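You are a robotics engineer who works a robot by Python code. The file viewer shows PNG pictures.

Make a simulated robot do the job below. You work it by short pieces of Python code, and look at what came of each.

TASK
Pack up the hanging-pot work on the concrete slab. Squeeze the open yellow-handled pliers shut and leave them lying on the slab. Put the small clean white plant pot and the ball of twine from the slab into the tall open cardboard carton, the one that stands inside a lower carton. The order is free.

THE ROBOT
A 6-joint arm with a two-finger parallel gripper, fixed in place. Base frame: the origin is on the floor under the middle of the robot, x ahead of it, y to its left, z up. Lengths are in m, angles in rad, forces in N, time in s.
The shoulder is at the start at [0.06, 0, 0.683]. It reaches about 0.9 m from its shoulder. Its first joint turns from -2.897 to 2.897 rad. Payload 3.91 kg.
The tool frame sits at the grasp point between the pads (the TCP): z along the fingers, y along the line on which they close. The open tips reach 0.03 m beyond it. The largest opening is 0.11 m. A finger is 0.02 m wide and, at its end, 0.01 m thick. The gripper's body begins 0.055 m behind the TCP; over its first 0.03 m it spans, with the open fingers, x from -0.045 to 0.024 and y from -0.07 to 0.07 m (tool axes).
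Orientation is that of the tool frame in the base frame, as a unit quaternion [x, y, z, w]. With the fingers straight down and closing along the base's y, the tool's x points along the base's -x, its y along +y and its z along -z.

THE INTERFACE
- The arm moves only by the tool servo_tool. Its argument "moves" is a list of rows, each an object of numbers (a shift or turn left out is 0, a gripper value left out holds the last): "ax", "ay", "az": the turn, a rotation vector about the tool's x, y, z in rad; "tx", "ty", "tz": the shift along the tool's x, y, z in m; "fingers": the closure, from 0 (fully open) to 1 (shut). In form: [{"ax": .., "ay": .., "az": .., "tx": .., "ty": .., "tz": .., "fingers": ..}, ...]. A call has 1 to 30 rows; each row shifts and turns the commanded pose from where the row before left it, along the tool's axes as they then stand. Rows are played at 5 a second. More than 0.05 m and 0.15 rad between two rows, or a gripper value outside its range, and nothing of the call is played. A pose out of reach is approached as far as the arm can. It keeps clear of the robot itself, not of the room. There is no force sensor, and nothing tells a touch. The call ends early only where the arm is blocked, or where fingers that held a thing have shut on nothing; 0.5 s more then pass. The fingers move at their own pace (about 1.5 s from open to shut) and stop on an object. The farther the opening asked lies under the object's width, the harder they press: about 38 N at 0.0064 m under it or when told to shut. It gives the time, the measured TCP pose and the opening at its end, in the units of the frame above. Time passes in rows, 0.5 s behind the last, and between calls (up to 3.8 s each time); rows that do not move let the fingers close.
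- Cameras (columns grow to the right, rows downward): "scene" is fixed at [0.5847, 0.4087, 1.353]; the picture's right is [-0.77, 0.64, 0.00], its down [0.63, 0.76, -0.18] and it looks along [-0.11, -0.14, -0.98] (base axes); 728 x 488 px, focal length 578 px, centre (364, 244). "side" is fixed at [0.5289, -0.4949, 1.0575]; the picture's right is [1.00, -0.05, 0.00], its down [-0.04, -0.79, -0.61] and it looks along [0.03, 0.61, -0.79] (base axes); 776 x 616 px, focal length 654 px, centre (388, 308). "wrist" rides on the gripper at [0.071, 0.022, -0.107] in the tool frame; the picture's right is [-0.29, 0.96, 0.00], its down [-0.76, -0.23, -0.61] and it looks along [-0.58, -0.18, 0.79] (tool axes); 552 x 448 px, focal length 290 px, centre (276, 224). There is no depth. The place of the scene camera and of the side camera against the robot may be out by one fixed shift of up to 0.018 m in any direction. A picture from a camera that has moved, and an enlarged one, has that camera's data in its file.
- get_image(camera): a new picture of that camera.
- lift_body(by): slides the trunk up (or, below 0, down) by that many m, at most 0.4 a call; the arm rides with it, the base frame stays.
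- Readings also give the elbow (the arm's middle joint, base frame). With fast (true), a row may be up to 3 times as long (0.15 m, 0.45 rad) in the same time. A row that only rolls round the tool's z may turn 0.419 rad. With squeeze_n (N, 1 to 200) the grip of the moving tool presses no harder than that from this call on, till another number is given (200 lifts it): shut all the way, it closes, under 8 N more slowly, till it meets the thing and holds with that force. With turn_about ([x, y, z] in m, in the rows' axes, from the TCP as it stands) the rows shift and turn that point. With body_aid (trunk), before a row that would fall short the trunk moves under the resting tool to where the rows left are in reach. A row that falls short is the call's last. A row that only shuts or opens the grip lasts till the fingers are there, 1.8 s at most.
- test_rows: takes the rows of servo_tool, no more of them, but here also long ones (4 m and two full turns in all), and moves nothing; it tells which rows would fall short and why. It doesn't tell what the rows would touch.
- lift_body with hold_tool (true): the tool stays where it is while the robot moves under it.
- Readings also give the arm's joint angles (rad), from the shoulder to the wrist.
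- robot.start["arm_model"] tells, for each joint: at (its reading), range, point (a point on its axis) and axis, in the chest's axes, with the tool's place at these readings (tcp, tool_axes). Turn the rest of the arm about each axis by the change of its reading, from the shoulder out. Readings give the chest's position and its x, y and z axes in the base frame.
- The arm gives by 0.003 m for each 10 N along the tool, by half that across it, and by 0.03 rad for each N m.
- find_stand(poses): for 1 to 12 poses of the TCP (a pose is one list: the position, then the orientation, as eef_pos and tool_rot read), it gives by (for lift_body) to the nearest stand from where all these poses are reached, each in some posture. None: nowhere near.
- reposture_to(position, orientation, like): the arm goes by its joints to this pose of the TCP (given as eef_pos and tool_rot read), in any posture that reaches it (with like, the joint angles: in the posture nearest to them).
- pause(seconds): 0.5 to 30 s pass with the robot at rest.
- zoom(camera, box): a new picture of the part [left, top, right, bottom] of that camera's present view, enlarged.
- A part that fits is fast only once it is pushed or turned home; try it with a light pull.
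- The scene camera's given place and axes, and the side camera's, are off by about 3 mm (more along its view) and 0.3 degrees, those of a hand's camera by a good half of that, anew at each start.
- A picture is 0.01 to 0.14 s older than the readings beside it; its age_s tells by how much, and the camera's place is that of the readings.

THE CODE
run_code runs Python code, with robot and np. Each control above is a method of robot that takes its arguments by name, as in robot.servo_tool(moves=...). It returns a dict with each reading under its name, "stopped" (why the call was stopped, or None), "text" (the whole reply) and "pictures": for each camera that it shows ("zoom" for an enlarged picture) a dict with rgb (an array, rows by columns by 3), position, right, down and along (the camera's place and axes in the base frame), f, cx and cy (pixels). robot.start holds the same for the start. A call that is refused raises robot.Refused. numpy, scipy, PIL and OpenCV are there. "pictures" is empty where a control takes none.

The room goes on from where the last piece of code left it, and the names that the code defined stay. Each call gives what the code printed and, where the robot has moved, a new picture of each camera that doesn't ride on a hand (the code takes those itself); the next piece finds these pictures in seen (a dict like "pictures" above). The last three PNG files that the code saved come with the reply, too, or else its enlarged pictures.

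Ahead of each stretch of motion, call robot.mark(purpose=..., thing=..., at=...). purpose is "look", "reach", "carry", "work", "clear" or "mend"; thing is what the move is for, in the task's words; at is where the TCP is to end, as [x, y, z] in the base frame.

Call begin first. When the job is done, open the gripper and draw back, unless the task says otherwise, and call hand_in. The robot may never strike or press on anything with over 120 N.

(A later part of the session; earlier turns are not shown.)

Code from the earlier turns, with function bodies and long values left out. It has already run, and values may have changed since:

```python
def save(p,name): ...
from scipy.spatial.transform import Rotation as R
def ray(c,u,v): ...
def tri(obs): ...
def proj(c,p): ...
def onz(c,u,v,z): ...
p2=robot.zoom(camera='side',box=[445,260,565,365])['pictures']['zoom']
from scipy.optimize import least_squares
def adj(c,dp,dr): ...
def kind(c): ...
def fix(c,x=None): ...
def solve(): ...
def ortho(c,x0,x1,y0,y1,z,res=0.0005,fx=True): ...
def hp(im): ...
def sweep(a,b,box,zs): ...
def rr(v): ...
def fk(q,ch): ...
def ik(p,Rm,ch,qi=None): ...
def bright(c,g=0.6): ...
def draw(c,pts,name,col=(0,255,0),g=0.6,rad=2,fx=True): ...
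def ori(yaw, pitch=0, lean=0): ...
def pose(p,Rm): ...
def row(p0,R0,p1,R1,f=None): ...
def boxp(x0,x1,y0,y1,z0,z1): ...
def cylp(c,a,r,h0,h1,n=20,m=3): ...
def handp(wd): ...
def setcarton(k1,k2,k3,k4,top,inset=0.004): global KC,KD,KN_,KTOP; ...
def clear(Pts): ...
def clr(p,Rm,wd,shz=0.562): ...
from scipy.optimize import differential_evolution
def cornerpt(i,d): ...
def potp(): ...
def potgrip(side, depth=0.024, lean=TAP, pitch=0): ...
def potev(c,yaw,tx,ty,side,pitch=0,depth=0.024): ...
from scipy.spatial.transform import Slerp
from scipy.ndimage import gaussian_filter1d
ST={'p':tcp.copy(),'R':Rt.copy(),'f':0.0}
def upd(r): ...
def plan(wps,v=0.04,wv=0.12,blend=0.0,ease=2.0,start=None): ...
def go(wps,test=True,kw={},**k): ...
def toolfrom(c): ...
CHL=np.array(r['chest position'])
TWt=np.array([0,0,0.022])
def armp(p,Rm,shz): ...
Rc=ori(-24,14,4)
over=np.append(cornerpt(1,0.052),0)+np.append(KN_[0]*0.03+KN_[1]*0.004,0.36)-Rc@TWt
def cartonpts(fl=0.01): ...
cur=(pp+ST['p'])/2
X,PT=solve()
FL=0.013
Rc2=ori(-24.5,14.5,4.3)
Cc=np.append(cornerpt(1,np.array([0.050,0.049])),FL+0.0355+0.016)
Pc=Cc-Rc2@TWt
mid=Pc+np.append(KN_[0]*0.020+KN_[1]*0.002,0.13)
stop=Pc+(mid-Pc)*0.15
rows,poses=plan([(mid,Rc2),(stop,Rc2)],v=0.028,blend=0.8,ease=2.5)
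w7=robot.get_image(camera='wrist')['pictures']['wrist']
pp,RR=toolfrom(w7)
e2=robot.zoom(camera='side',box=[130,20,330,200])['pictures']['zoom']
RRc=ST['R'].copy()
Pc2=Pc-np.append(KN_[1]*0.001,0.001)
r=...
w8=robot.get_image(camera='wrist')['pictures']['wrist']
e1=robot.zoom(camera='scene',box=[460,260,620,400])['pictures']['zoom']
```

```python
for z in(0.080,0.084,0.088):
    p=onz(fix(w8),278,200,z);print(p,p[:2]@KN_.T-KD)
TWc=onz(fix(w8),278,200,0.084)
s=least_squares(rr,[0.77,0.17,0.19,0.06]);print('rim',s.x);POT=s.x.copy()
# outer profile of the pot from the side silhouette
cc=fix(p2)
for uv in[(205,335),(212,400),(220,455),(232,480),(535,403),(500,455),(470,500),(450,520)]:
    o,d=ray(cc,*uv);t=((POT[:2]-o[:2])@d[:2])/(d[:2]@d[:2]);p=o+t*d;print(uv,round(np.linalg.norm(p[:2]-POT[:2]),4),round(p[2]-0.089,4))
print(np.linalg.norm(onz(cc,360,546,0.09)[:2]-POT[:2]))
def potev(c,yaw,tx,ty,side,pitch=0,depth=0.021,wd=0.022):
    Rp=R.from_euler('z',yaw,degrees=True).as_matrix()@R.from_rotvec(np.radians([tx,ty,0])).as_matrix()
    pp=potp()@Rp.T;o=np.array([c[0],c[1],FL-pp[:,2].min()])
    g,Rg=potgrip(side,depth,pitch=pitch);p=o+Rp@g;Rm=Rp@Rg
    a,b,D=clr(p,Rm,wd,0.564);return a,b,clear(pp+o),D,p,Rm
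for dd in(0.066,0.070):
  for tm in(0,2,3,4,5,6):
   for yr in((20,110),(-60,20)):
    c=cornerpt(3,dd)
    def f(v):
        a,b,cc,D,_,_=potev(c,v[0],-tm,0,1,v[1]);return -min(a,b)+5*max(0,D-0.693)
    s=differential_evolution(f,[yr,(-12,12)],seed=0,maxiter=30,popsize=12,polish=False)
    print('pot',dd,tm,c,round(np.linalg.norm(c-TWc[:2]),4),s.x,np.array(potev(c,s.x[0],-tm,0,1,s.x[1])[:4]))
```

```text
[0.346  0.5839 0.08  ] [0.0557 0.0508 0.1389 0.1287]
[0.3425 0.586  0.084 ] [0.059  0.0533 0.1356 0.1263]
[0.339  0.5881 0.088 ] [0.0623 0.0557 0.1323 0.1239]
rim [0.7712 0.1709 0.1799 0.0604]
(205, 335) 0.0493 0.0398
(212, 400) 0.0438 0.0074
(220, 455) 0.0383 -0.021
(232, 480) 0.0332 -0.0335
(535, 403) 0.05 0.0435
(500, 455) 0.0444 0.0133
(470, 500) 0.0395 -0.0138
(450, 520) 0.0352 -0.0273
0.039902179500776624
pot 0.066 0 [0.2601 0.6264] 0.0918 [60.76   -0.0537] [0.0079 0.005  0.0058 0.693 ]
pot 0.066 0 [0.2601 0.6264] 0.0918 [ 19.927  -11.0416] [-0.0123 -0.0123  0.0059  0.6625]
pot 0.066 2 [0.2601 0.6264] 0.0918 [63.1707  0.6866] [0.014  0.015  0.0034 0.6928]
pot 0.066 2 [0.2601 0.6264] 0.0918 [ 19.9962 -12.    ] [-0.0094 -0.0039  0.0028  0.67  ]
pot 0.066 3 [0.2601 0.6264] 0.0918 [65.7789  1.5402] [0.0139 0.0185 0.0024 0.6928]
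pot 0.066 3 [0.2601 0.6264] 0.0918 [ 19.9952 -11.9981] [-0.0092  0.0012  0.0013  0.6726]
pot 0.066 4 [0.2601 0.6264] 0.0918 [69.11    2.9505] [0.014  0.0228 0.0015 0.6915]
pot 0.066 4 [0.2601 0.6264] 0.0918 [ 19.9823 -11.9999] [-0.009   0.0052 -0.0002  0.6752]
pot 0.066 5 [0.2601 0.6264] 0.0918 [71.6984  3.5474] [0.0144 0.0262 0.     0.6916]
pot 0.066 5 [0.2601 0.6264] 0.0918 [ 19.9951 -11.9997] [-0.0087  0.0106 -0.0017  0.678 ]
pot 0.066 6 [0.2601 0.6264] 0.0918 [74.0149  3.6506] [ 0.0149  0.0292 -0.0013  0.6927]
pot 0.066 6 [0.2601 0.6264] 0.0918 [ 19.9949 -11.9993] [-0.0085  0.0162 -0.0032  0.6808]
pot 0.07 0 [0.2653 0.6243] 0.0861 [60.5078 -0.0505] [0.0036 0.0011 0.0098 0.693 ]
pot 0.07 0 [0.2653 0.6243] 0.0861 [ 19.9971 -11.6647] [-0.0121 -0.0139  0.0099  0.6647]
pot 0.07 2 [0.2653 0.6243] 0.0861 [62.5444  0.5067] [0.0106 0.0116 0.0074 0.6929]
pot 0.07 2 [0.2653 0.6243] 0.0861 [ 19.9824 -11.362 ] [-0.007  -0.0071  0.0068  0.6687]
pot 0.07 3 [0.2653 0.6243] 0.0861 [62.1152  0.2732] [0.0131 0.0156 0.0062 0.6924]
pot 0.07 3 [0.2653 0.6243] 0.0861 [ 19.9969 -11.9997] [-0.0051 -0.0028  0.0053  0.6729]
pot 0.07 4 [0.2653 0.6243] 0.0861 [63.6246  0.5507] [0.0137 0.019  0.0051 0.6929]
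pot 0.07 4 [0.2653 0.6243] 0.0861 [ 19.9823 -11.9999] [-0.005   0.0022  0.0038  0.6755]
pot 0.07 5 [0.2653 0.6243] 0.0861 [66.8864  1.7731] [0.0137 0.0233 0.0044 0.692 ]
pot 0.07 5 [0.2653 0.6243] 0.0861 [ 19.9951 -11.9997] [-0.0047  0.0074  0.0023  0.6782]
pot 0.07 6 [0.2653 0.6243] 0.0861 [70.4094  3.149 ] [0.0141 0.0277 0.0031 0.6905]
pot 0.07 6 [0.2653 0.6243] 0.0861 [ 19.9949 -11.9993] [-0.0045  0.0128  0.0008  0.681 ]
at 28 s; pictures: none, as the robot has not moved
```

```python
import inspect
def plan(wps,v=0.04,wv=0.12,blend=0.0,ease=2.0,start=None):
    p0,R0,f0=start if start is not None else (ST['p'],ST['R'],ST['f'])
    Ps=[p0]+[np.array(a[0],float) for a in wps];Rs=[R0]+[a[1] for a in wps];Fs=[f0]
    for a in wps:Fs.append(a[2] if len(a)>2 and a[2] is not None else Fs[-1])
    Vs=[a[3] if len(a)>3 else v for a in wps]
    seg=[max(np.linalg.norm(Ps[i+1]-Ps[i])/Vs[i],R.from_matrix(Rs[i].T@Rs[i+1]).magnitude()/wv,1e-3) for i in range(len(wps))]
    S=np.r_[0,np.cumsum(seg)];N=600;s=np.linspace(0,S[-1],N)
    Q=Slerp(S,R.from_matrix(np.array(Rs)))(s).as_quat()
    for i in range(1,N):
        if Q[i]@Q[i-1]<0:Q[i]*=-1
    D=np.c_[np.array([np.interp(s,S,np.array(Ps)[:,k]) for k in range(3)]).T,Q,np.interp(s,S,Fs)]
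    if blend>0:
        E=np.vstack([2*D[0]-D[:0:-1],D,2*D[-1]-D[-2::-1]]);D=gaussian_filter1d(E,blend/S[-1]*N,axis=0,mode='nearest')[N-1:2*N-1]
    n=max(2,int(np.ceil(S[-1]+ease)));k=np.arange(n)+0.5
    wgt=np.minimum(1,np.minimum(k,n-k)/ease);u=np.cumsum(wgt)/wgt.sum()*S[-1]
    O=np.array([np.interp(u,s,D[:,j]) for j in range(8)]).T
    poses=[(o[:3],R.from_quat(o[3:7]).as_matrix(),float(np.clip(o[7],0,1))) for o in O]
    rows=[];a,B=p0,R0;ch=max(Fs)-min(Fs)>1e-6
    for p,Rm,f in poses:rows.append(row(a,B,p,Rm,f if ch else None));a,B=p,Rm
    return rows,poses
PO=np.array([POT[0],POT[1],POT[2]-0.09])
for yw in(-76,-60,-50,-40,-30):
    Rz=R.from_euler('z',yw,degrees=True).as_matrix();g,Rg=potgrip(1,0.018);print(yw,PO+Rz@g,ik(PO+Rz@g,Rz@Rg,CHL),armp(PO+Rz@g,Rz@Rg,0.563)[1])
YW=-45;Rz=R.from_euler('z',YW,degrees=True).as_matrix();Pp=PO+Rz@g;Rp_=Rz@Rg;pre=Pp-Rp_[:,2]*0.045
ST['R']=Rc2.copy();ST['p']=np.array([0.3458,0.580,0.086])
top=np.array([0.327,0.602,0.375])
wps=[(mid,Rc2,None,0.03),(top,Rc2,None,0.04),(np.array([0.47,0.47,0.385]),ori(-32,9,7),0.5,0.045),(pre-Rp_[:,2]*0.035+[-0.015,0.015,0],Rp_,1-0.04/0.11,0.045),(pre,Rp_,None,0.035)]
rows,poses=plan(wps,blend=0.7)
print(len(rows),[float(round(min(clr(p,Rm,0.11*(1-f),0.564)[:2]),4)) for p,Rm,f in poses])
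```

```text
-76 [0.7127 0.1563 0.1917] (array([-0.2368,  1.5598,  0.    ,  0.5709,  0.002 ,  0.8189,  1.5617]), np.float64(3.937270305156988e-10)) 0.654617389232571
-60 [0.7189 0.1407 0.1917] (array([-0.1938,  1.5752,  0.    ,  0.5348,  0.0822,  0.8514,  1.192 ]), np.float64(2.7064724206959344e-09)) 0.6591389001344555
-50 [0.725  0.1321 0.1917] (array([-0.1692,  1.601 ,  0.    ,  0.4749,  0.1229,  0.9031,  0.9732]), np.float64(1.1722773301107667e-12)) 0.6661305603318246
-40 [0.7324 0.1247 0.1917] (array([-0.1476,  1.6427,  0.    ,  0.3797,  0.1529,  0.9802,  0.7689]), np.float64(4.930435518753159e-09)) 0.675982787869749
-30 [0.741  0.1186 0.1917] (array([-0.1297,  1.7092,  0.    ,  0.2312,  0.1717,  1.0897,  0.5818]), np.float64(7.266326199838819e-08)) 0.688281003415782
26 [0.0036, 0.0042, 0.005, 0.0058, 0.0066, 0.0077, 0.0089, 0.0102, 0.0303, 0.046, 0.0454, 0.0478, 0.0497, 0.0487, 0.0409, 0.0295, 0.0176, 0.0058, -0.0059, -0.0177, -0.0294, -0.041, -0.0535, -0.0711, -0.0896, -0.0963]
at 28 s; pictures: none, as the robot has not moved
```

```python
robot.mark(purpose='reach',thing='small white plant pot',at=[float(x) for x in Pp])
r=go(wps,blend=0.7)
w9=robot.get_image(camera='wrist')['pictures']['wrist'];pp,RR=toolfrom(w9);print(pp,pre,R.from_matrix(RR@Rp_.T).as_rotvec())
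draw(w9,potp()+PO,'w9.png',g=1,rad=1)
e1=robot.zoom(camera='scene',box=[470,245,650,410])['pictures']['zoom'];draw(e1,cartonpts(FL),'e1.png',g=0.8,rad=1)
e2=robot.zoom(camera='side',box=[420,220,570,370])['pictures']['zoom'];draw(e2,[],'e2.png',g=0.8,rad=1)
```

```text
26 rows; stopped None pos [0.7241 0.1235 0.2367] err [0.0017 0.0014 0.0008] rot err [ 0.0004  0.0035 -0.0004] w 0.0416 q [-0.147, 1.506, 0.0, 0.545, 0.145, 0.948, 0.855] chest [-0.0005, 0.0007, 0.5644]
[0.7244 0.1219 0.2371] [0.7224 0.1221 0.2359] [ 0.0009  0.0032 -0.0004]
at 34 s; pictures: scene, side, w9.png, e1.png, e2.png
```

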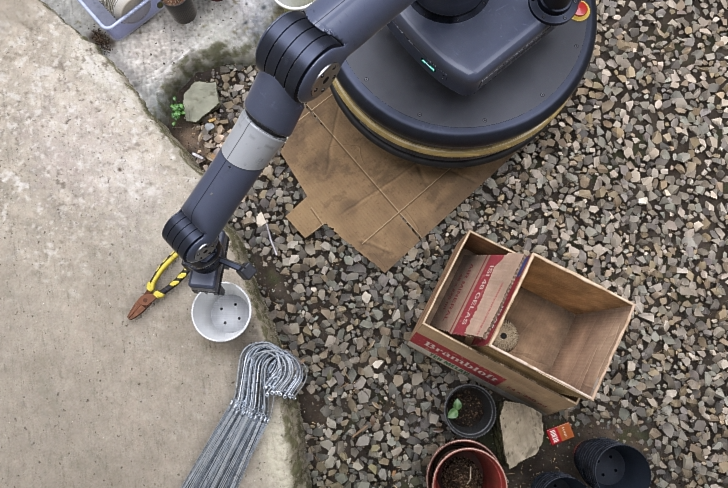

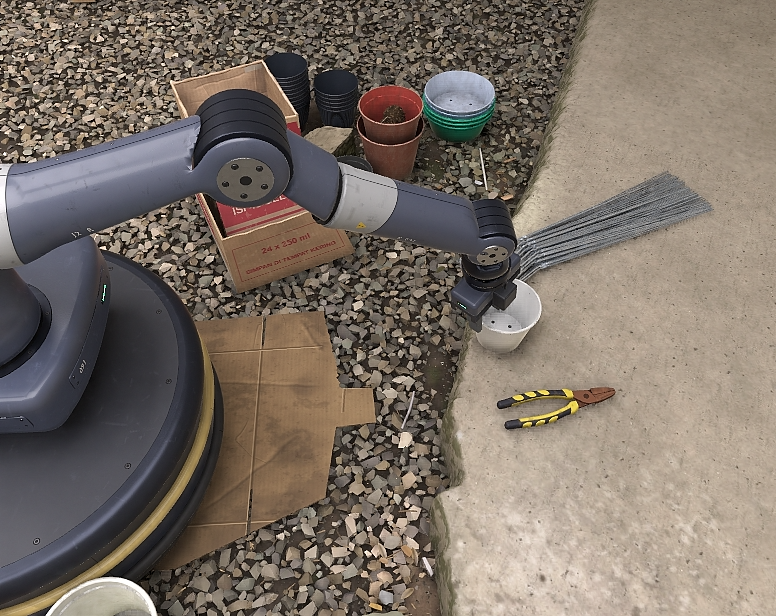

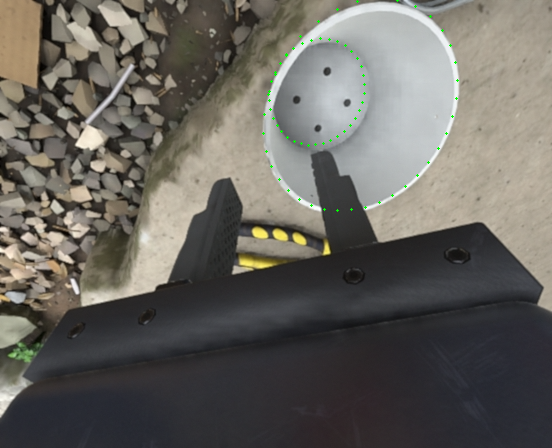

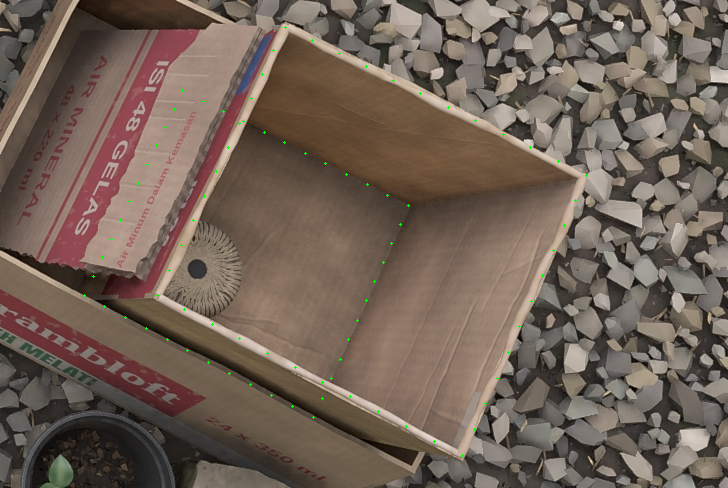

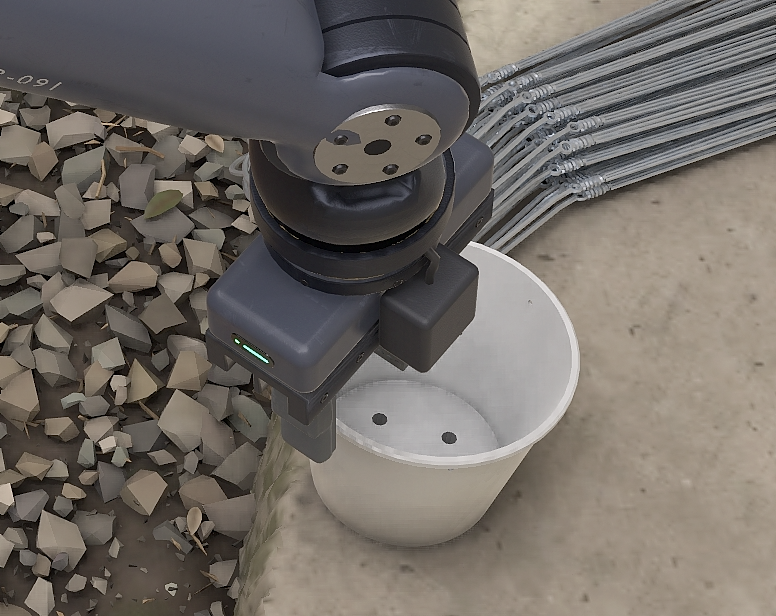

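```python
TWc,e=tri([(fix(e1),197,269),(fix(w8),278,200)]);print(TWc,e,TWc[:2]@KN_.T-KD)
ST['p']=(pp+ST['p'])/2;ST['R']=Rp_.copy()
r=go([(Pp,Rp_,1-0.03/0.11)],v=0.02)
if r and not r['stopped']:
    r=robot.servo_tool(moves=[{'fingers':1.0}],squeeze_n=18);upd(r);ST['f']=1.0;print(r['text'])
w10=robot.get_image(camera='wrist')['pictures']['wrist'];pp,RR=toolfrom(w10);print(pp,Pp)
draw(w10,potp()+PO,'w10.png',g=1,rad=1)
e2=robot.zoom(camera='side',box=[420,220,570,370])['pictures']['zoom'];draw(e2,[],'e2.png',g=0.8,rad=1)
```

```text
[0.3465 0.5836 0.0795] [0.0001, 0.0001] [0.0553 0.0505 0.1393 0.129 ]
5 rows; stopped None pos [0.7271 0.1269 0.1902] err [-0.0014 -0.0013 -0.0015] rot err [-0.0025  0.0023  0.002 ] w 0.0306 q [-0.155, 1.635, 0.0, 0.415, 0.14, 0.944, 0.866] chest [-0.0004, 0.0006, 0.5644]
time: 37.1
eef_pos: [0.7275, 0.1274, 0.1909]
tool_rot: [0.381, 0.92, 0.088, 0.036]
width: 0.0008
joint angles: [-0.155, 1.632, 0.0, 0.422, 0.141, 0.941, 0.866]
elbow: [0.4239, 0.0571, 0.571]
joints allow a turn about the tool's z of: [2.094, -3.84]
trunk travel left (down, up): [-0.003, 0.587]
chest position: [-0.0005, 0.0006, 0.5644]
chest axes: [[1.0, 0.0, 0.0028], [0.0, 1.0, -0.0009], [-0.0028, 0.0009, 1.0]]
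[0.727  0.1272 0.1902] [0.7285 0.1282 0.1917]
at 37 s; pictures: scene, side, w10.png, e2.png
```

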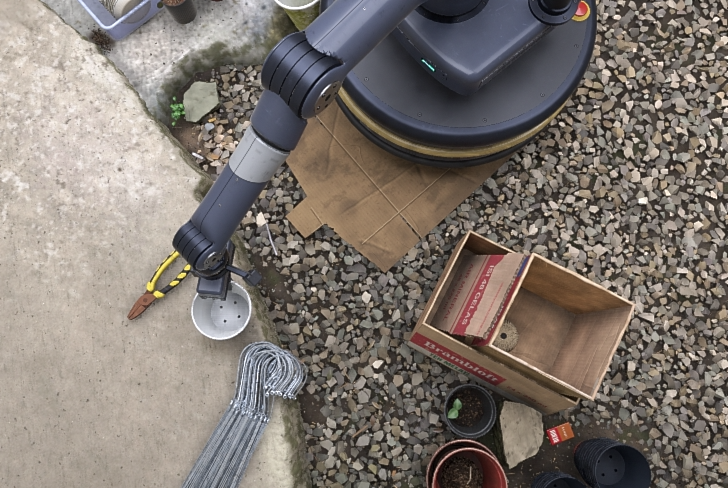

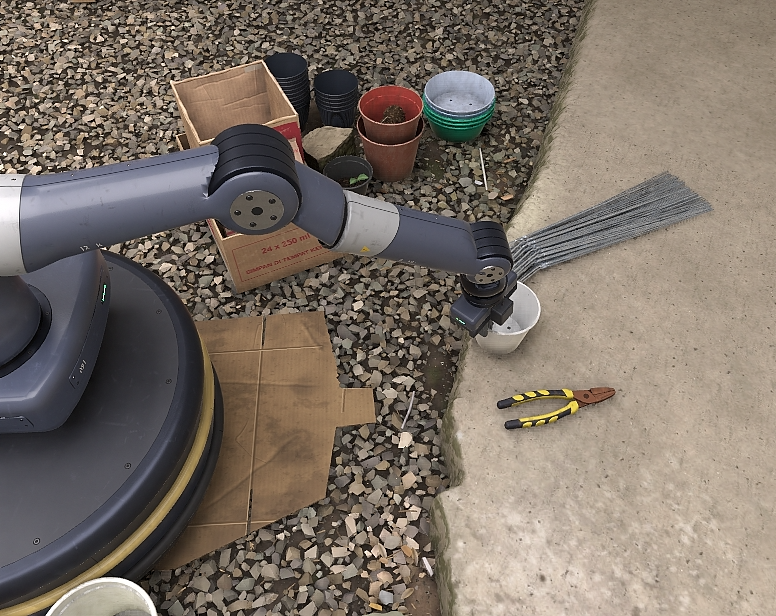

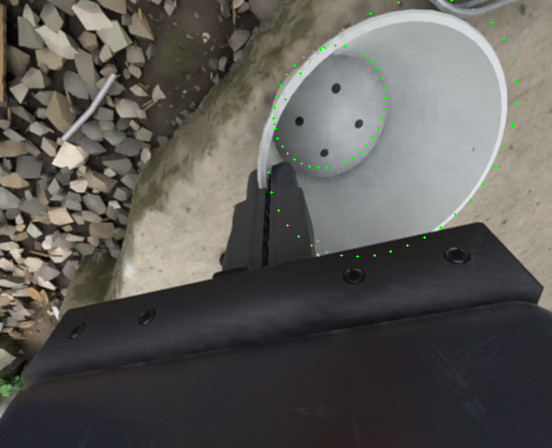

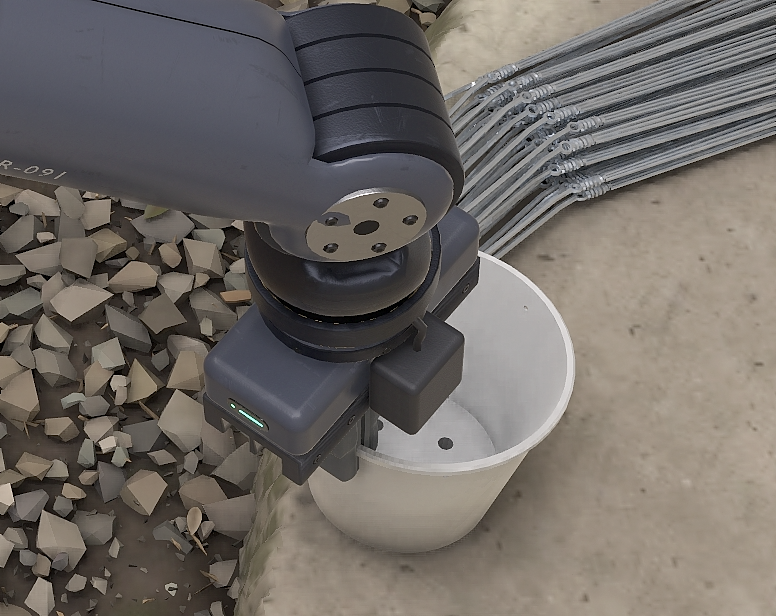

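```python
ST['p']=(pp+ST['p'])/2;ST['R']=Rp_.copy()
FL=0.011
a,b,c_,D,Pq,Rq=potev(cornerpt(3,0.069),62,-2,0,1,0,0.019);print(a,b,c_,D,Pq)
over2=np.array([Pq[0],Pq[1],0.425])+np.append((KN_[2]+KN_[3])*0.004,0)
wps=[(ST['p']+[-0.012,0,0.08],Rp_,None,0.03),(np.array([0.52,0.39,0.44]),ori(15,0,10),None,0.04),(over2,Rq,None,0.04)]
rows,poses=plan(wps,blend=0.8)
q=ST['r']['joint angles']
for p,Rm,f in poses[::3]:
    q,e=ik(p,Rm,CHL,q);print(p,q,round(e,4))
robot.mark(purpose='carry',thing='small white plant pot',at=[float(x) for x in Pq])
r=go(wps,blend=0.8)
w11=robot.get_image(camera='wrist')['pictures']['wrist'];pp,RR=toolfrom(w11);print(pp,over2)
draw(w11,cartonpts(FL),'w11.png',g=1,rad=1)
e2=robot.zoom(camera='side',box=[150,0,310,160])['pictures']['zoom'];e1=robot.zoom(camera='scene',box=[480,235,700,410])['pictures']['zoom']
draw(e2,[],'e2.png',g=0.9,rad=1);draw(e1,[],'e1.png',g=0.8,rad=1)
```

```text
0.011334581476486916 0.011572393929307308 0.006387225768458071 0.693722885947739 [0.314  0.5983 0.1153]
[0.7262 0.1273 0.1976] [-0.1571  1.5948  0.      0.4681  0.1406  0.9274  0.8662] 0.0
[0.7076 0.139  0.271 ] [-0.178   1.3808  0.      0.6951  0.1457  0.9182  0.8362] 0.0
[0.6509 0.2139 0.3264] [-0.3056  1.1961  0.      0.9061  0.1704  0.9178  0.6497] 0.0
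[0.5901 0.2956 0.3791] [-0.4603  1.0657  0.      0.9944  0.1802  0.9883  0.4817] 0.0
[0.5284 0.3774 0.4289] [-0.6259  0.9913  0.      0.973   0.1786  1.112   0.3398] 0.0
[0.4524 0.4594 0.4349] [-0.8107  1.0036  0.      0.9278  0.1761  1.1683  0.2066] 0.0
[0.3725 0.5414 0.429 ] [-0.9963  1.0876  0.      0.7808  0.1684  1.2546  0.0804] 0.0
[0.3192 0.5961 0.425 ] [-1.1123  1.1904  0.      0.5873  0.1605  1.3618 -0.0033] 0.0
22 rows; stopped None pos [0.3188 0.596  0.425 ] err [-0.0004 -0.0001  0.    ] rot err [ 0.004  -0.0004 -0.006 ] w 0.0008 q [-1.105, 1.183, 0.0, 0.606, 0.169, 1.347, -0.009] chest [-0.003, 0.0008, 0.5647]
[0.3199 0.5954 0.4258] [0.3192 0.5961 0.425 ]
at 43 s; pictures: scene, side, w11.png, e2.png, e1.png
```

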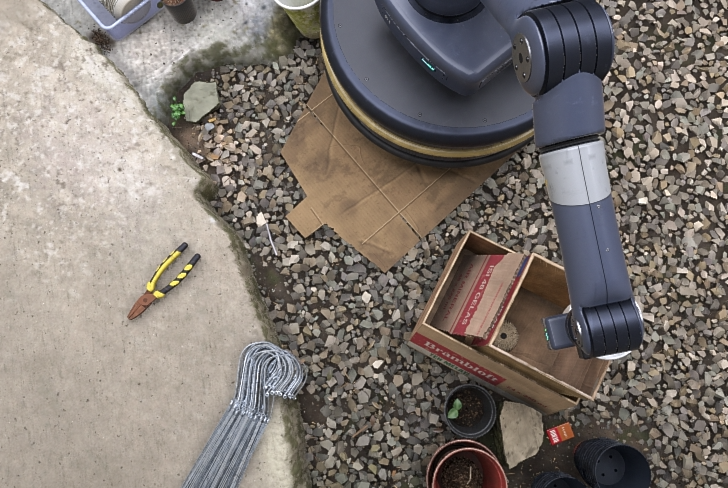

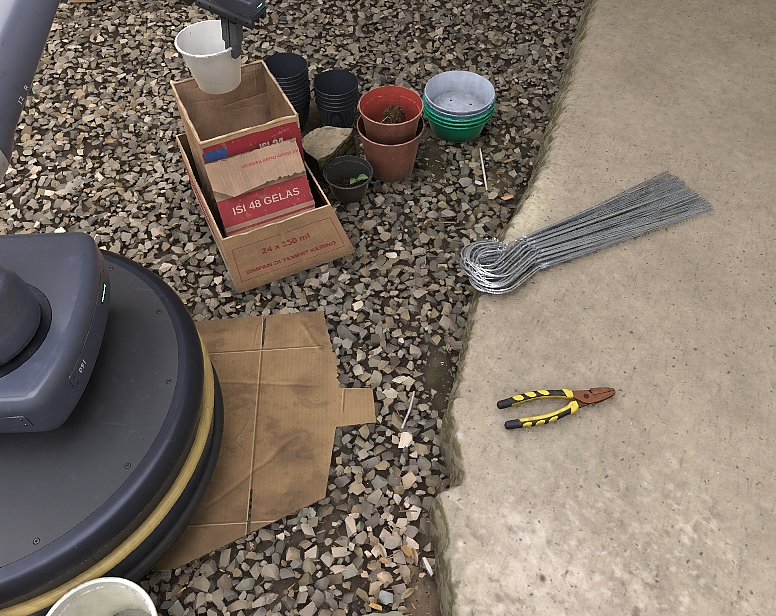

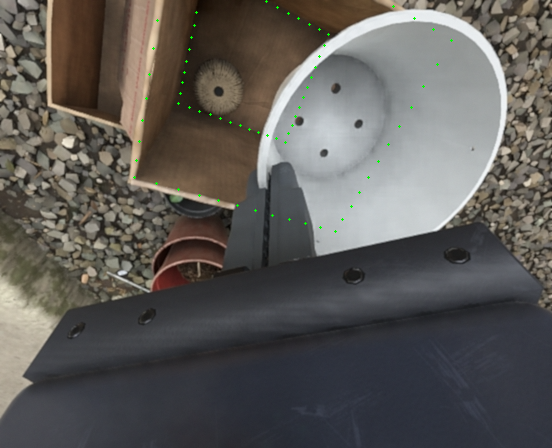

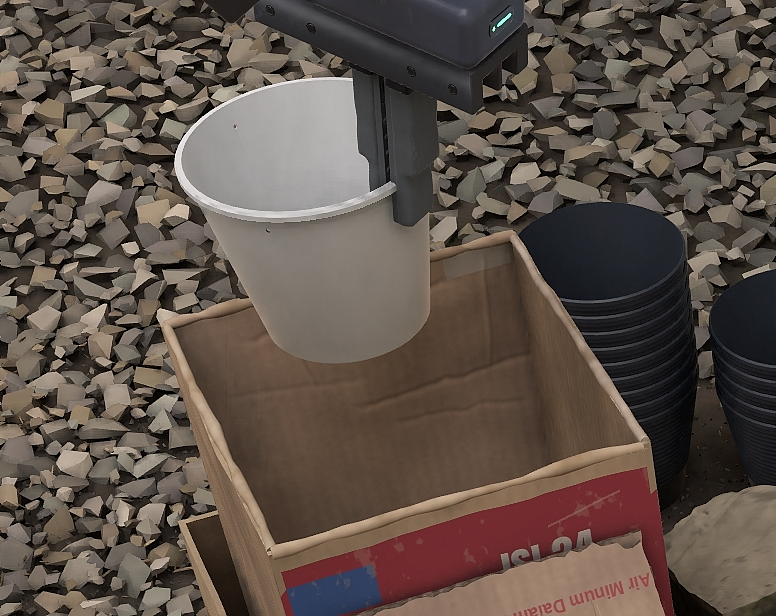

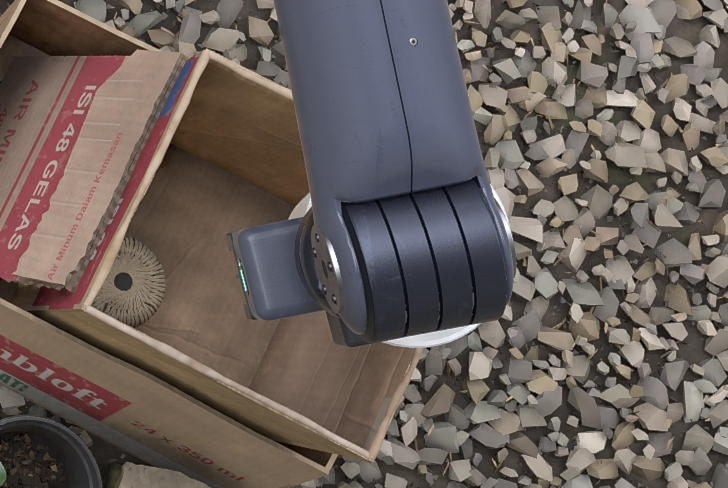

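```python
cur=(pp+ST['p'])/2;RRm=R.from_matrix(np.array([RR,ST['R']])).mean().as_matrix()
rimw=[(258,165),(272,105),(315,52),(405,10),(470,24),(507,100),(484,180),(440,228)]
rims=[(174,165),(300,77),(200,117)]
holes=[(336,88),(299,121),(359,124),(324,153)]
def pr(v):
    c=v[:3];n=np.array([v[3],v[4],1]);n/=np.linalg.norm(n);r=[]
    for cam,L in((w11,rimw),(e2,rims)):
        for uv in L:
            o,d=ray(fix(cam),*uv);p=o+d*((c-o)@n)/(d@n);r.append(np.linalg.norm(p-c)-0.0604)
    cf=c-n*0.079;H=[]
    for uv in holes:
        o,d=ray(fix(w11),*uv);H.append(o+d*((cf-o)@n)/(d@n))
    return r+list(2*(np.mean(H,0)-cf))
s=least_squares(pr,[0.265,0.625,0.41,0,0]);print(s.x,s.fun)
n=np.array([s.x[3],s.x[4],1]);n/=np.linalg.norm(n)
RIMt=RRm.T@(s.x[:3]-cur);Nt=RRm.T@n;print(RIMt,Nt,np.degrees(np.arccos(n[2])))
def potnow(p,Rm):
    return np.vstack([cylp(p+Rm@(RIMt-Nt*h),Rm@Nt,r,0,0,48,1) for h,r in[(0,0.0604)]+[(h,0.0593-0.2*h) for h in np.linspace(0.005,0.091,12)]])
def twd(P):
    d=np.linalg.norm(P[:,:2]-TWc[:2],axis=1)-0.0375+0.012;h=P[:,2]-0.081+0.012
    return (np.hypot(np.maximum(d,0),np.maximum(h,0))-0.012).min()
best=[]
for lean in(9,9.5,10):
  for yw in(60,62,64):
    for dd in(0.067,0.069):
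        Rm=ori(yw,0,lean);p=np.append(cornerpt(3,dd),0)-Rm@RIMt;p[2]+=0.009-potnow(p,Rm)[:,2].min()
        P=potnow(p,Rm);print(lean,yw,dd,p,np.array(clr(p,Rm,0.02,0.564)),round(clear(P),4),round(twd(P),4),round(twd(handp(0.02)@Rm.T+p),4))
```

```text
[ 0.2713  0.6235  0.416  -0.0217  0.0035] [-0.0004  0.0006 -0.0003 -0.0007 -0.0005 -0.0008 -0.0002 -0.0009  0.0013
  0.0008  0.0005  0.     -0.0001  0.    ]
[-0.0016  0.0533  0.0181] [ 0.0037  0.1797 -0.9837] 1.2622583409130204
9 60 0.067 [0.3086 0.5967 0.1105] [0.0098 0.011  0.691 ] 0.0067 0.004 -0.0033
9 60 0.069 [0.3112 0.5957 0.1105] [0.0091 0.009  0.6911] 0.0087 0.0013 -0.0033
9 62 0.067 [0.3096 0.5984 0.1105] [0.0127 0.0128 0.6938] 0.0067 0.004 -0.0033
9 62 0.069 [0.3122 0.5973 0.1105] [0.0111 0.0108 0.694 ] 0.0087 0.0013 -0.0033
9 64 0.067 [0.3106 0.6001 0.1105] [0.0126 0.012  0.6966] 0.0067 0.004 -0.0033
9 64 0.069 [0.3132 0.599  0.1105] [0.0106 0.01   0.6968] 0.0087 0.0013 -0.0033
9.5 60 0.067 [0.3087 0.5967 0.1096] [0.0103 0.0094 0.6912] 0.0067 0.004 -0.0042
9.5 60 0.069 [0.3113 0.5956 0.1096] [0.0083 0.0074 0.6914] 0.0087 0.0013 -0.0042
9.5 62 0.067 [0.3097 0.5983 0.1096] [0.0124 0.0113 0.6941] 0.0067 0.004 -0.0042
9.5 62 0.069 [0.3123 0.5973 0.1096] [0.0104 0.0093 0.6943] 0.0087 0.0013 -0.0042
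9.5 64 0.067 [0.3106 0.6    0.1096] [0.012  0.0109 0.697 ] 0.0067 0.004 -0.0042
9.5 64 0.069 [0.3132 0.599  0.1096] [0.0099 0.0089 0.6972] 0.0087 0.0013 -0.0042
10 60 0.067 [0.3088 0.5966 0.1088] [0.0096 0.008  0.6915] 0.0066 0.0041 -0.0052
10 60 0.069 [0.3114 0.5956 0.1088] [0.0076 0.006  0.6917] 0.0086 0.0014 -0.0052
10 62 0.067 [0.3098 0.5983 0.1088] [0.0117 0.0099 0.6945] 0.0066 0.0041 -0.0052
10 62 0.069 [0.3124 0.5972 0.1088] [0.0097 0.0079 0.6946] 0.0086 0.0014 -0.0052
10 64 0.067 [0.3107 0.6    0.1088] [0.0113 0.0095 0.6974] 0.0066 0.0041 -0.0051
10 64 0.069 [0.3133 0.5989 0.1088] [0.0093 0.0077 0.6976] 0.0086 0.0014 -0.0052
at 43 s; pictures: none, as the robot has not moved
```

```python
ST['p']=cur;ST['R']=Rq.copy()
Rq2=ori(61,0,9);Pq=np.array([0.3093,0.5974,0.1145])
wps=[(np.array([0.3125,0.5965,0.31]),Rq2,None,0.028),(Pq+[0.001,0,0.045],Rq2,None,0.028),(Pq,Rq2,None,0.018)]
rows,poses=plan(wps,blend=0.7,ease=2.5)
cl=[(min(clr(p,Rm,0.002,0.564)[:2]),clear(potnow(p,Rm)),twd(potnow(p,Rm))) for p,Rm,f in poses];print(np.array(cl).min(0))
if np.array(cl).min()>0.003:
    robot.mark(purpose='carry',thing='small white plant pot',at=[float(x) for x in Pq])
    r=go(wps,blend=0.7,ease=2.5)
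w12=robot.get_image(camera='wrist')['pictures']['wrist'];pp,RR=toolfrom(w12);print(pp,Pq)
draw(w12,[],'w12.png',g=0.9,rad=1)
e1=robot.zoom(camera='scene',box=[470,240,660,410])['pictures']['zoom'];draw(e1,[],'e1.png',g=0.8,rad=1)
```

```text
[0.0111 0.0068 0.0044]
15 rows; stopped None pos [0.3095 0.5987 0.1149] err [0.0002 0.0013 0.0004] rot err [0.0042 0.0025 0.0043] w 0.0008 q [-1.126, 1.845, 0.0, 0.19, 0.183, 1.101, -0.026] chest [-0.0029, 0.0008, 0.5647]
[0.3099 0.5988 0.1153] [0.3093 0.5974 0.1145]
at 46 s; pictures: scene, side, w12.png, e1.png
```

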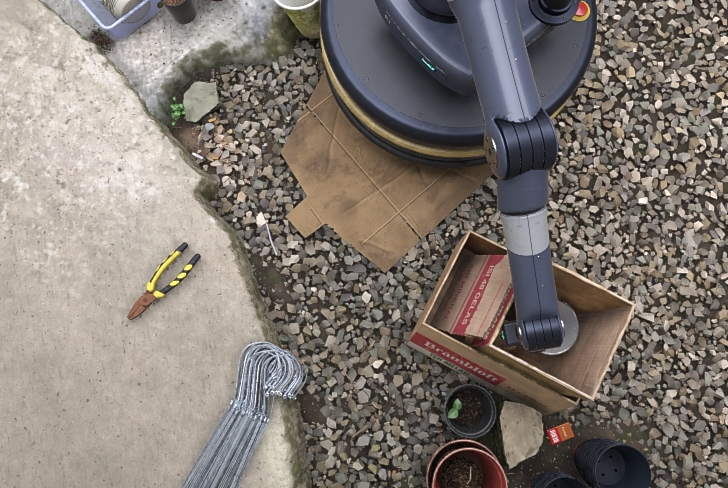

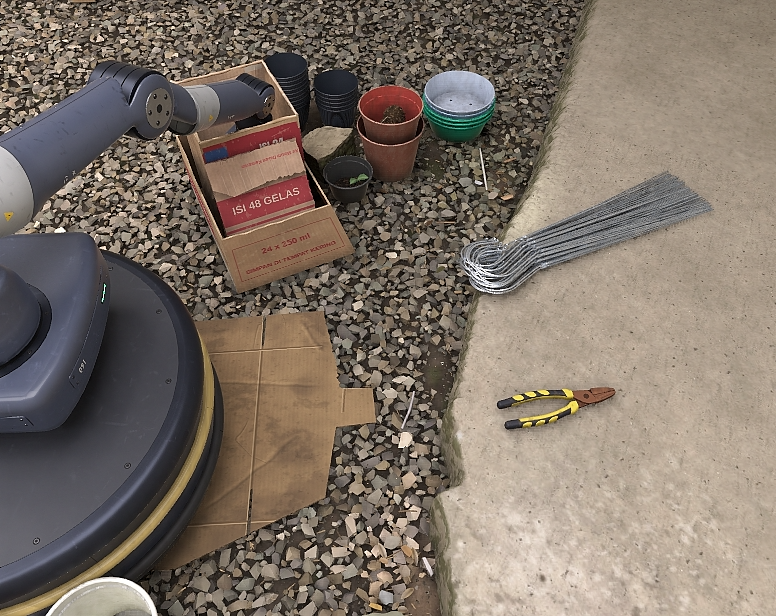

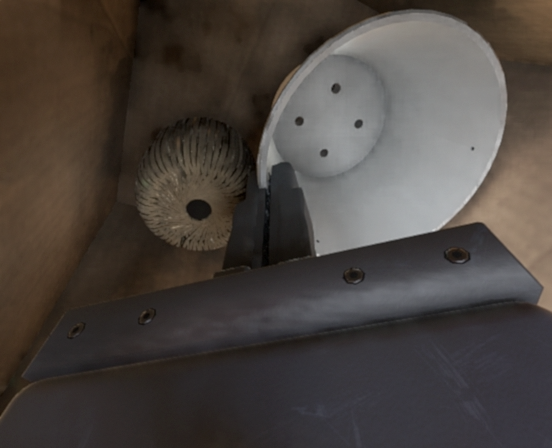

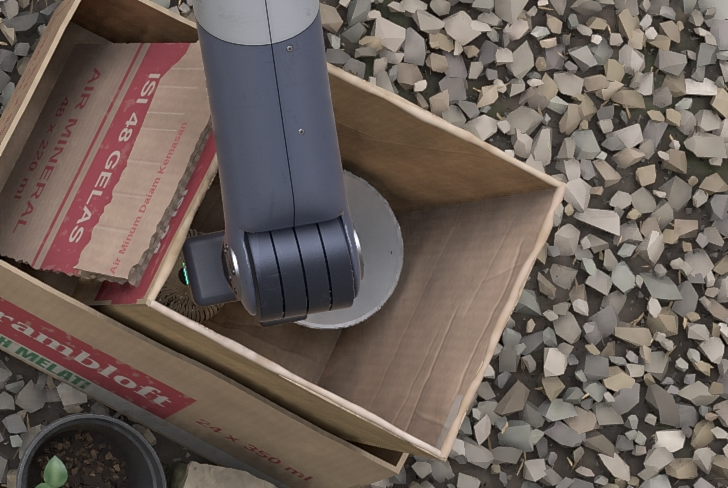

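```python
endp=np.array([0.305,0.60,0.42])
robot.mark(purpose='clear',thing='small white plant pot',at=[0.40,0.45,0.46])
r=robot.servo_tool(moves=[{'fingers':1-0.022/0.11}]);upd(r);ST['f']=1-0.022/0.11;print(r['width'],r['eef_pos'])
w13=robot.get_image(camera='wrist')['pictures']['wrist'];draw(w13,[],'w13.png',g=0.8)
ST['R']=Rq2.copy()
wps=[(ST['p']-Rq2[:,2]*0.03,Rq2,None,0.02),(np.array([0.305,0.603,0.22]),ori(61,0,6),None,0.033),(np.array([0.305,0.603,0.39]),ori(61,0,3),None,0.04),(np.array([0.40,0.45,0.46]),ori(50,0,0),0.0,0.04)]
rows,poses=plan(wps,blend=0.7)
print(len(rows),[float(round(min(clr(p,Rm,0.11*(1-f),0.564)[:2]),4)) for p,Rm,f in poses])
```

```text
0.0218 [0.3094, 0.5988, 0.1153]
15 [0.0124, 0.0115, 0.0123, 0.0178, 0.0237, 0.0321, 0.0576, 0.0638, 0.0774, 0.0784, 0.0887, 0.1033, 0.118, 0.1292, 0.133]
at 47 s; pictures: scene, side, w13.png
```

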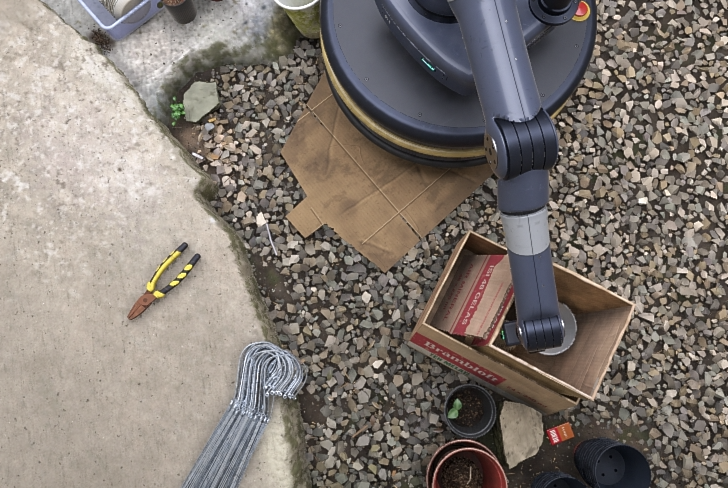

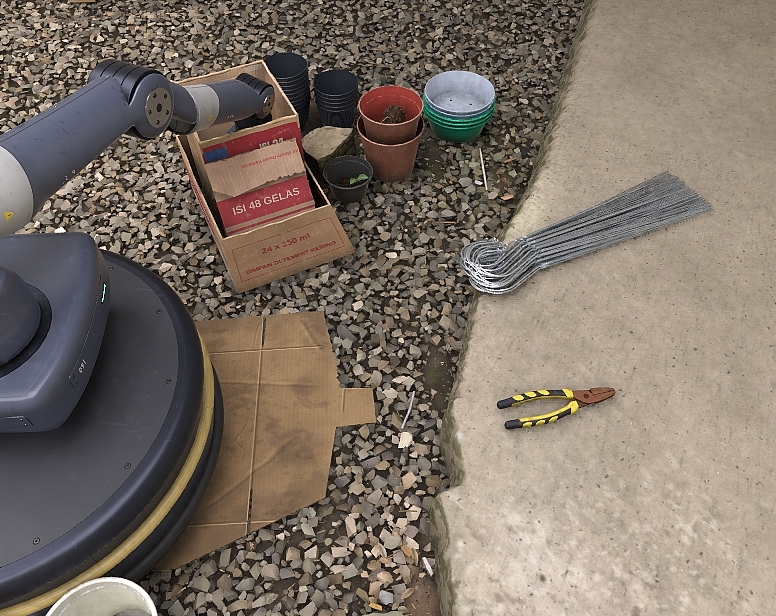

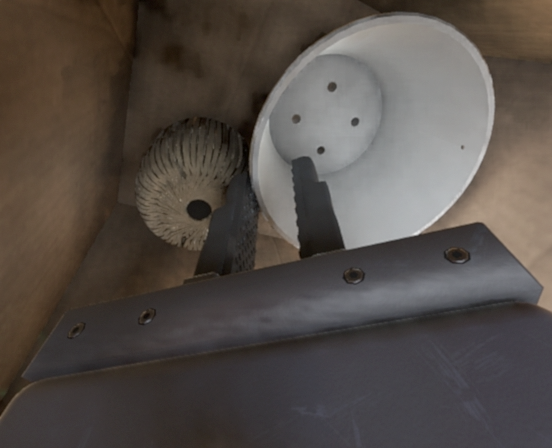

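```python
wps=[(ST['p']-Rq2[:,2]*0.032-Rq2[:,1]*0.001,Rq2,None,0.02),(np.array([0.305,0.603,0.22]),ori(61,0,6),None,0.033),(np.array([0.305,0.603,0.39]),ori(61,0,3),None,0.04),(np.array([0.42,0.43,0.46]),ori(50,0,0),0.0,0.035)]
robot.mark(purpose='clear',thing='small white plant pot',at=[0.42,0.43,0.46])
r=go(wps,blend=0.7)
e1=robot.zoom(camera='scene',box=[390,220,660,425])['pictures']['zoom'];draw(e1,[PT[k] for k in('k1','k2','k3','k4','l1','l2')],'e1.png',g=0.9)
f2=robot.zoom(camera='side',box=[490,360,630,460])['pictures']['zoom'];draw(f2,[],'f2.png',g=0.9)
```

```text
17 rows; stopped None pos [0.4201 0.4283 0.4592] err [ 0.0001 -0.0017 -0.0008] rot err [-0.0008  0.0018  0.0054] w 0.1099 q [-0.867, 0.881, 0.0, 1.082, 0.007, 1.18, -0.012] chest [-0.0029, 0.0006, 0.5647]
at 51 s; pictures: scene, side, e1.png, f2.png
```

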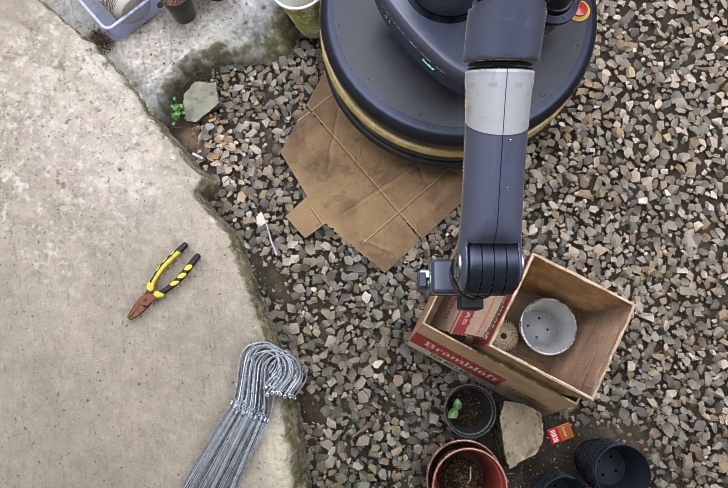

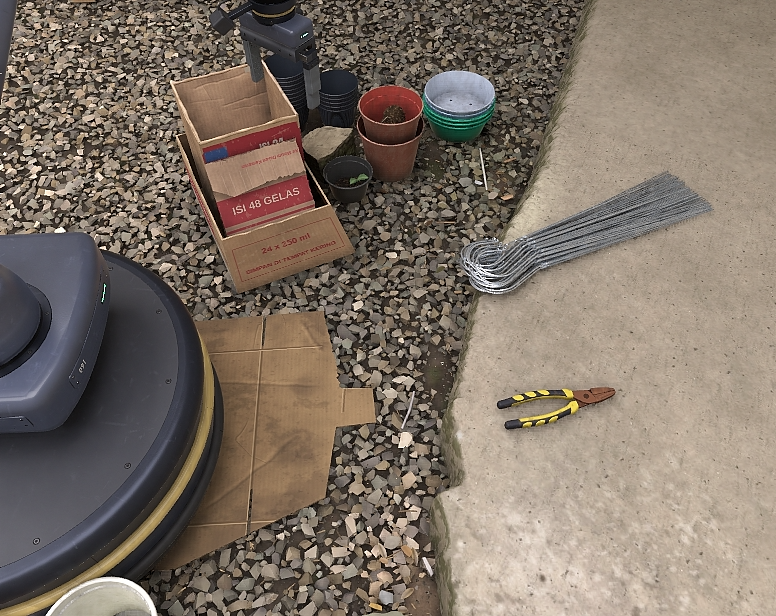

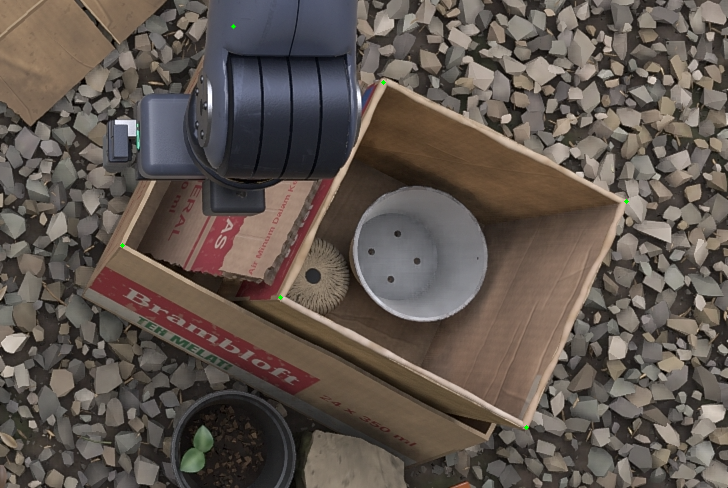

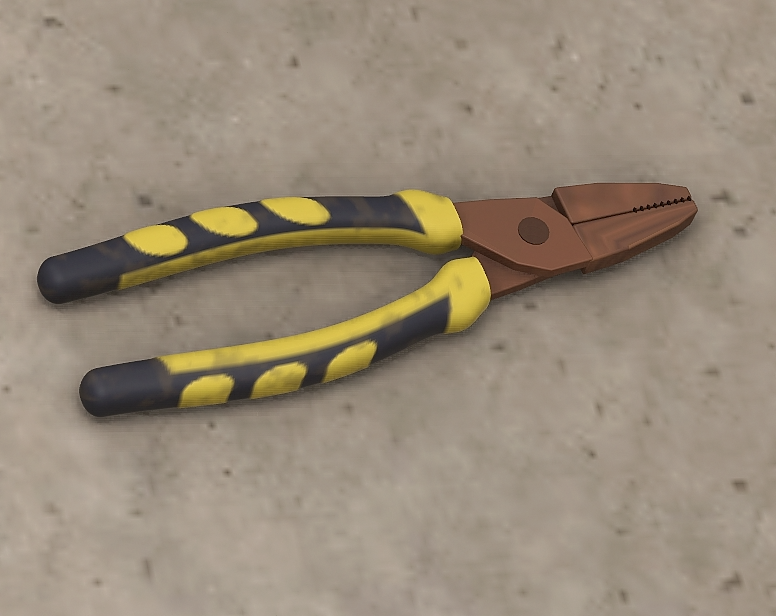

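Request:
hand_in()

```text
Handed in.
```

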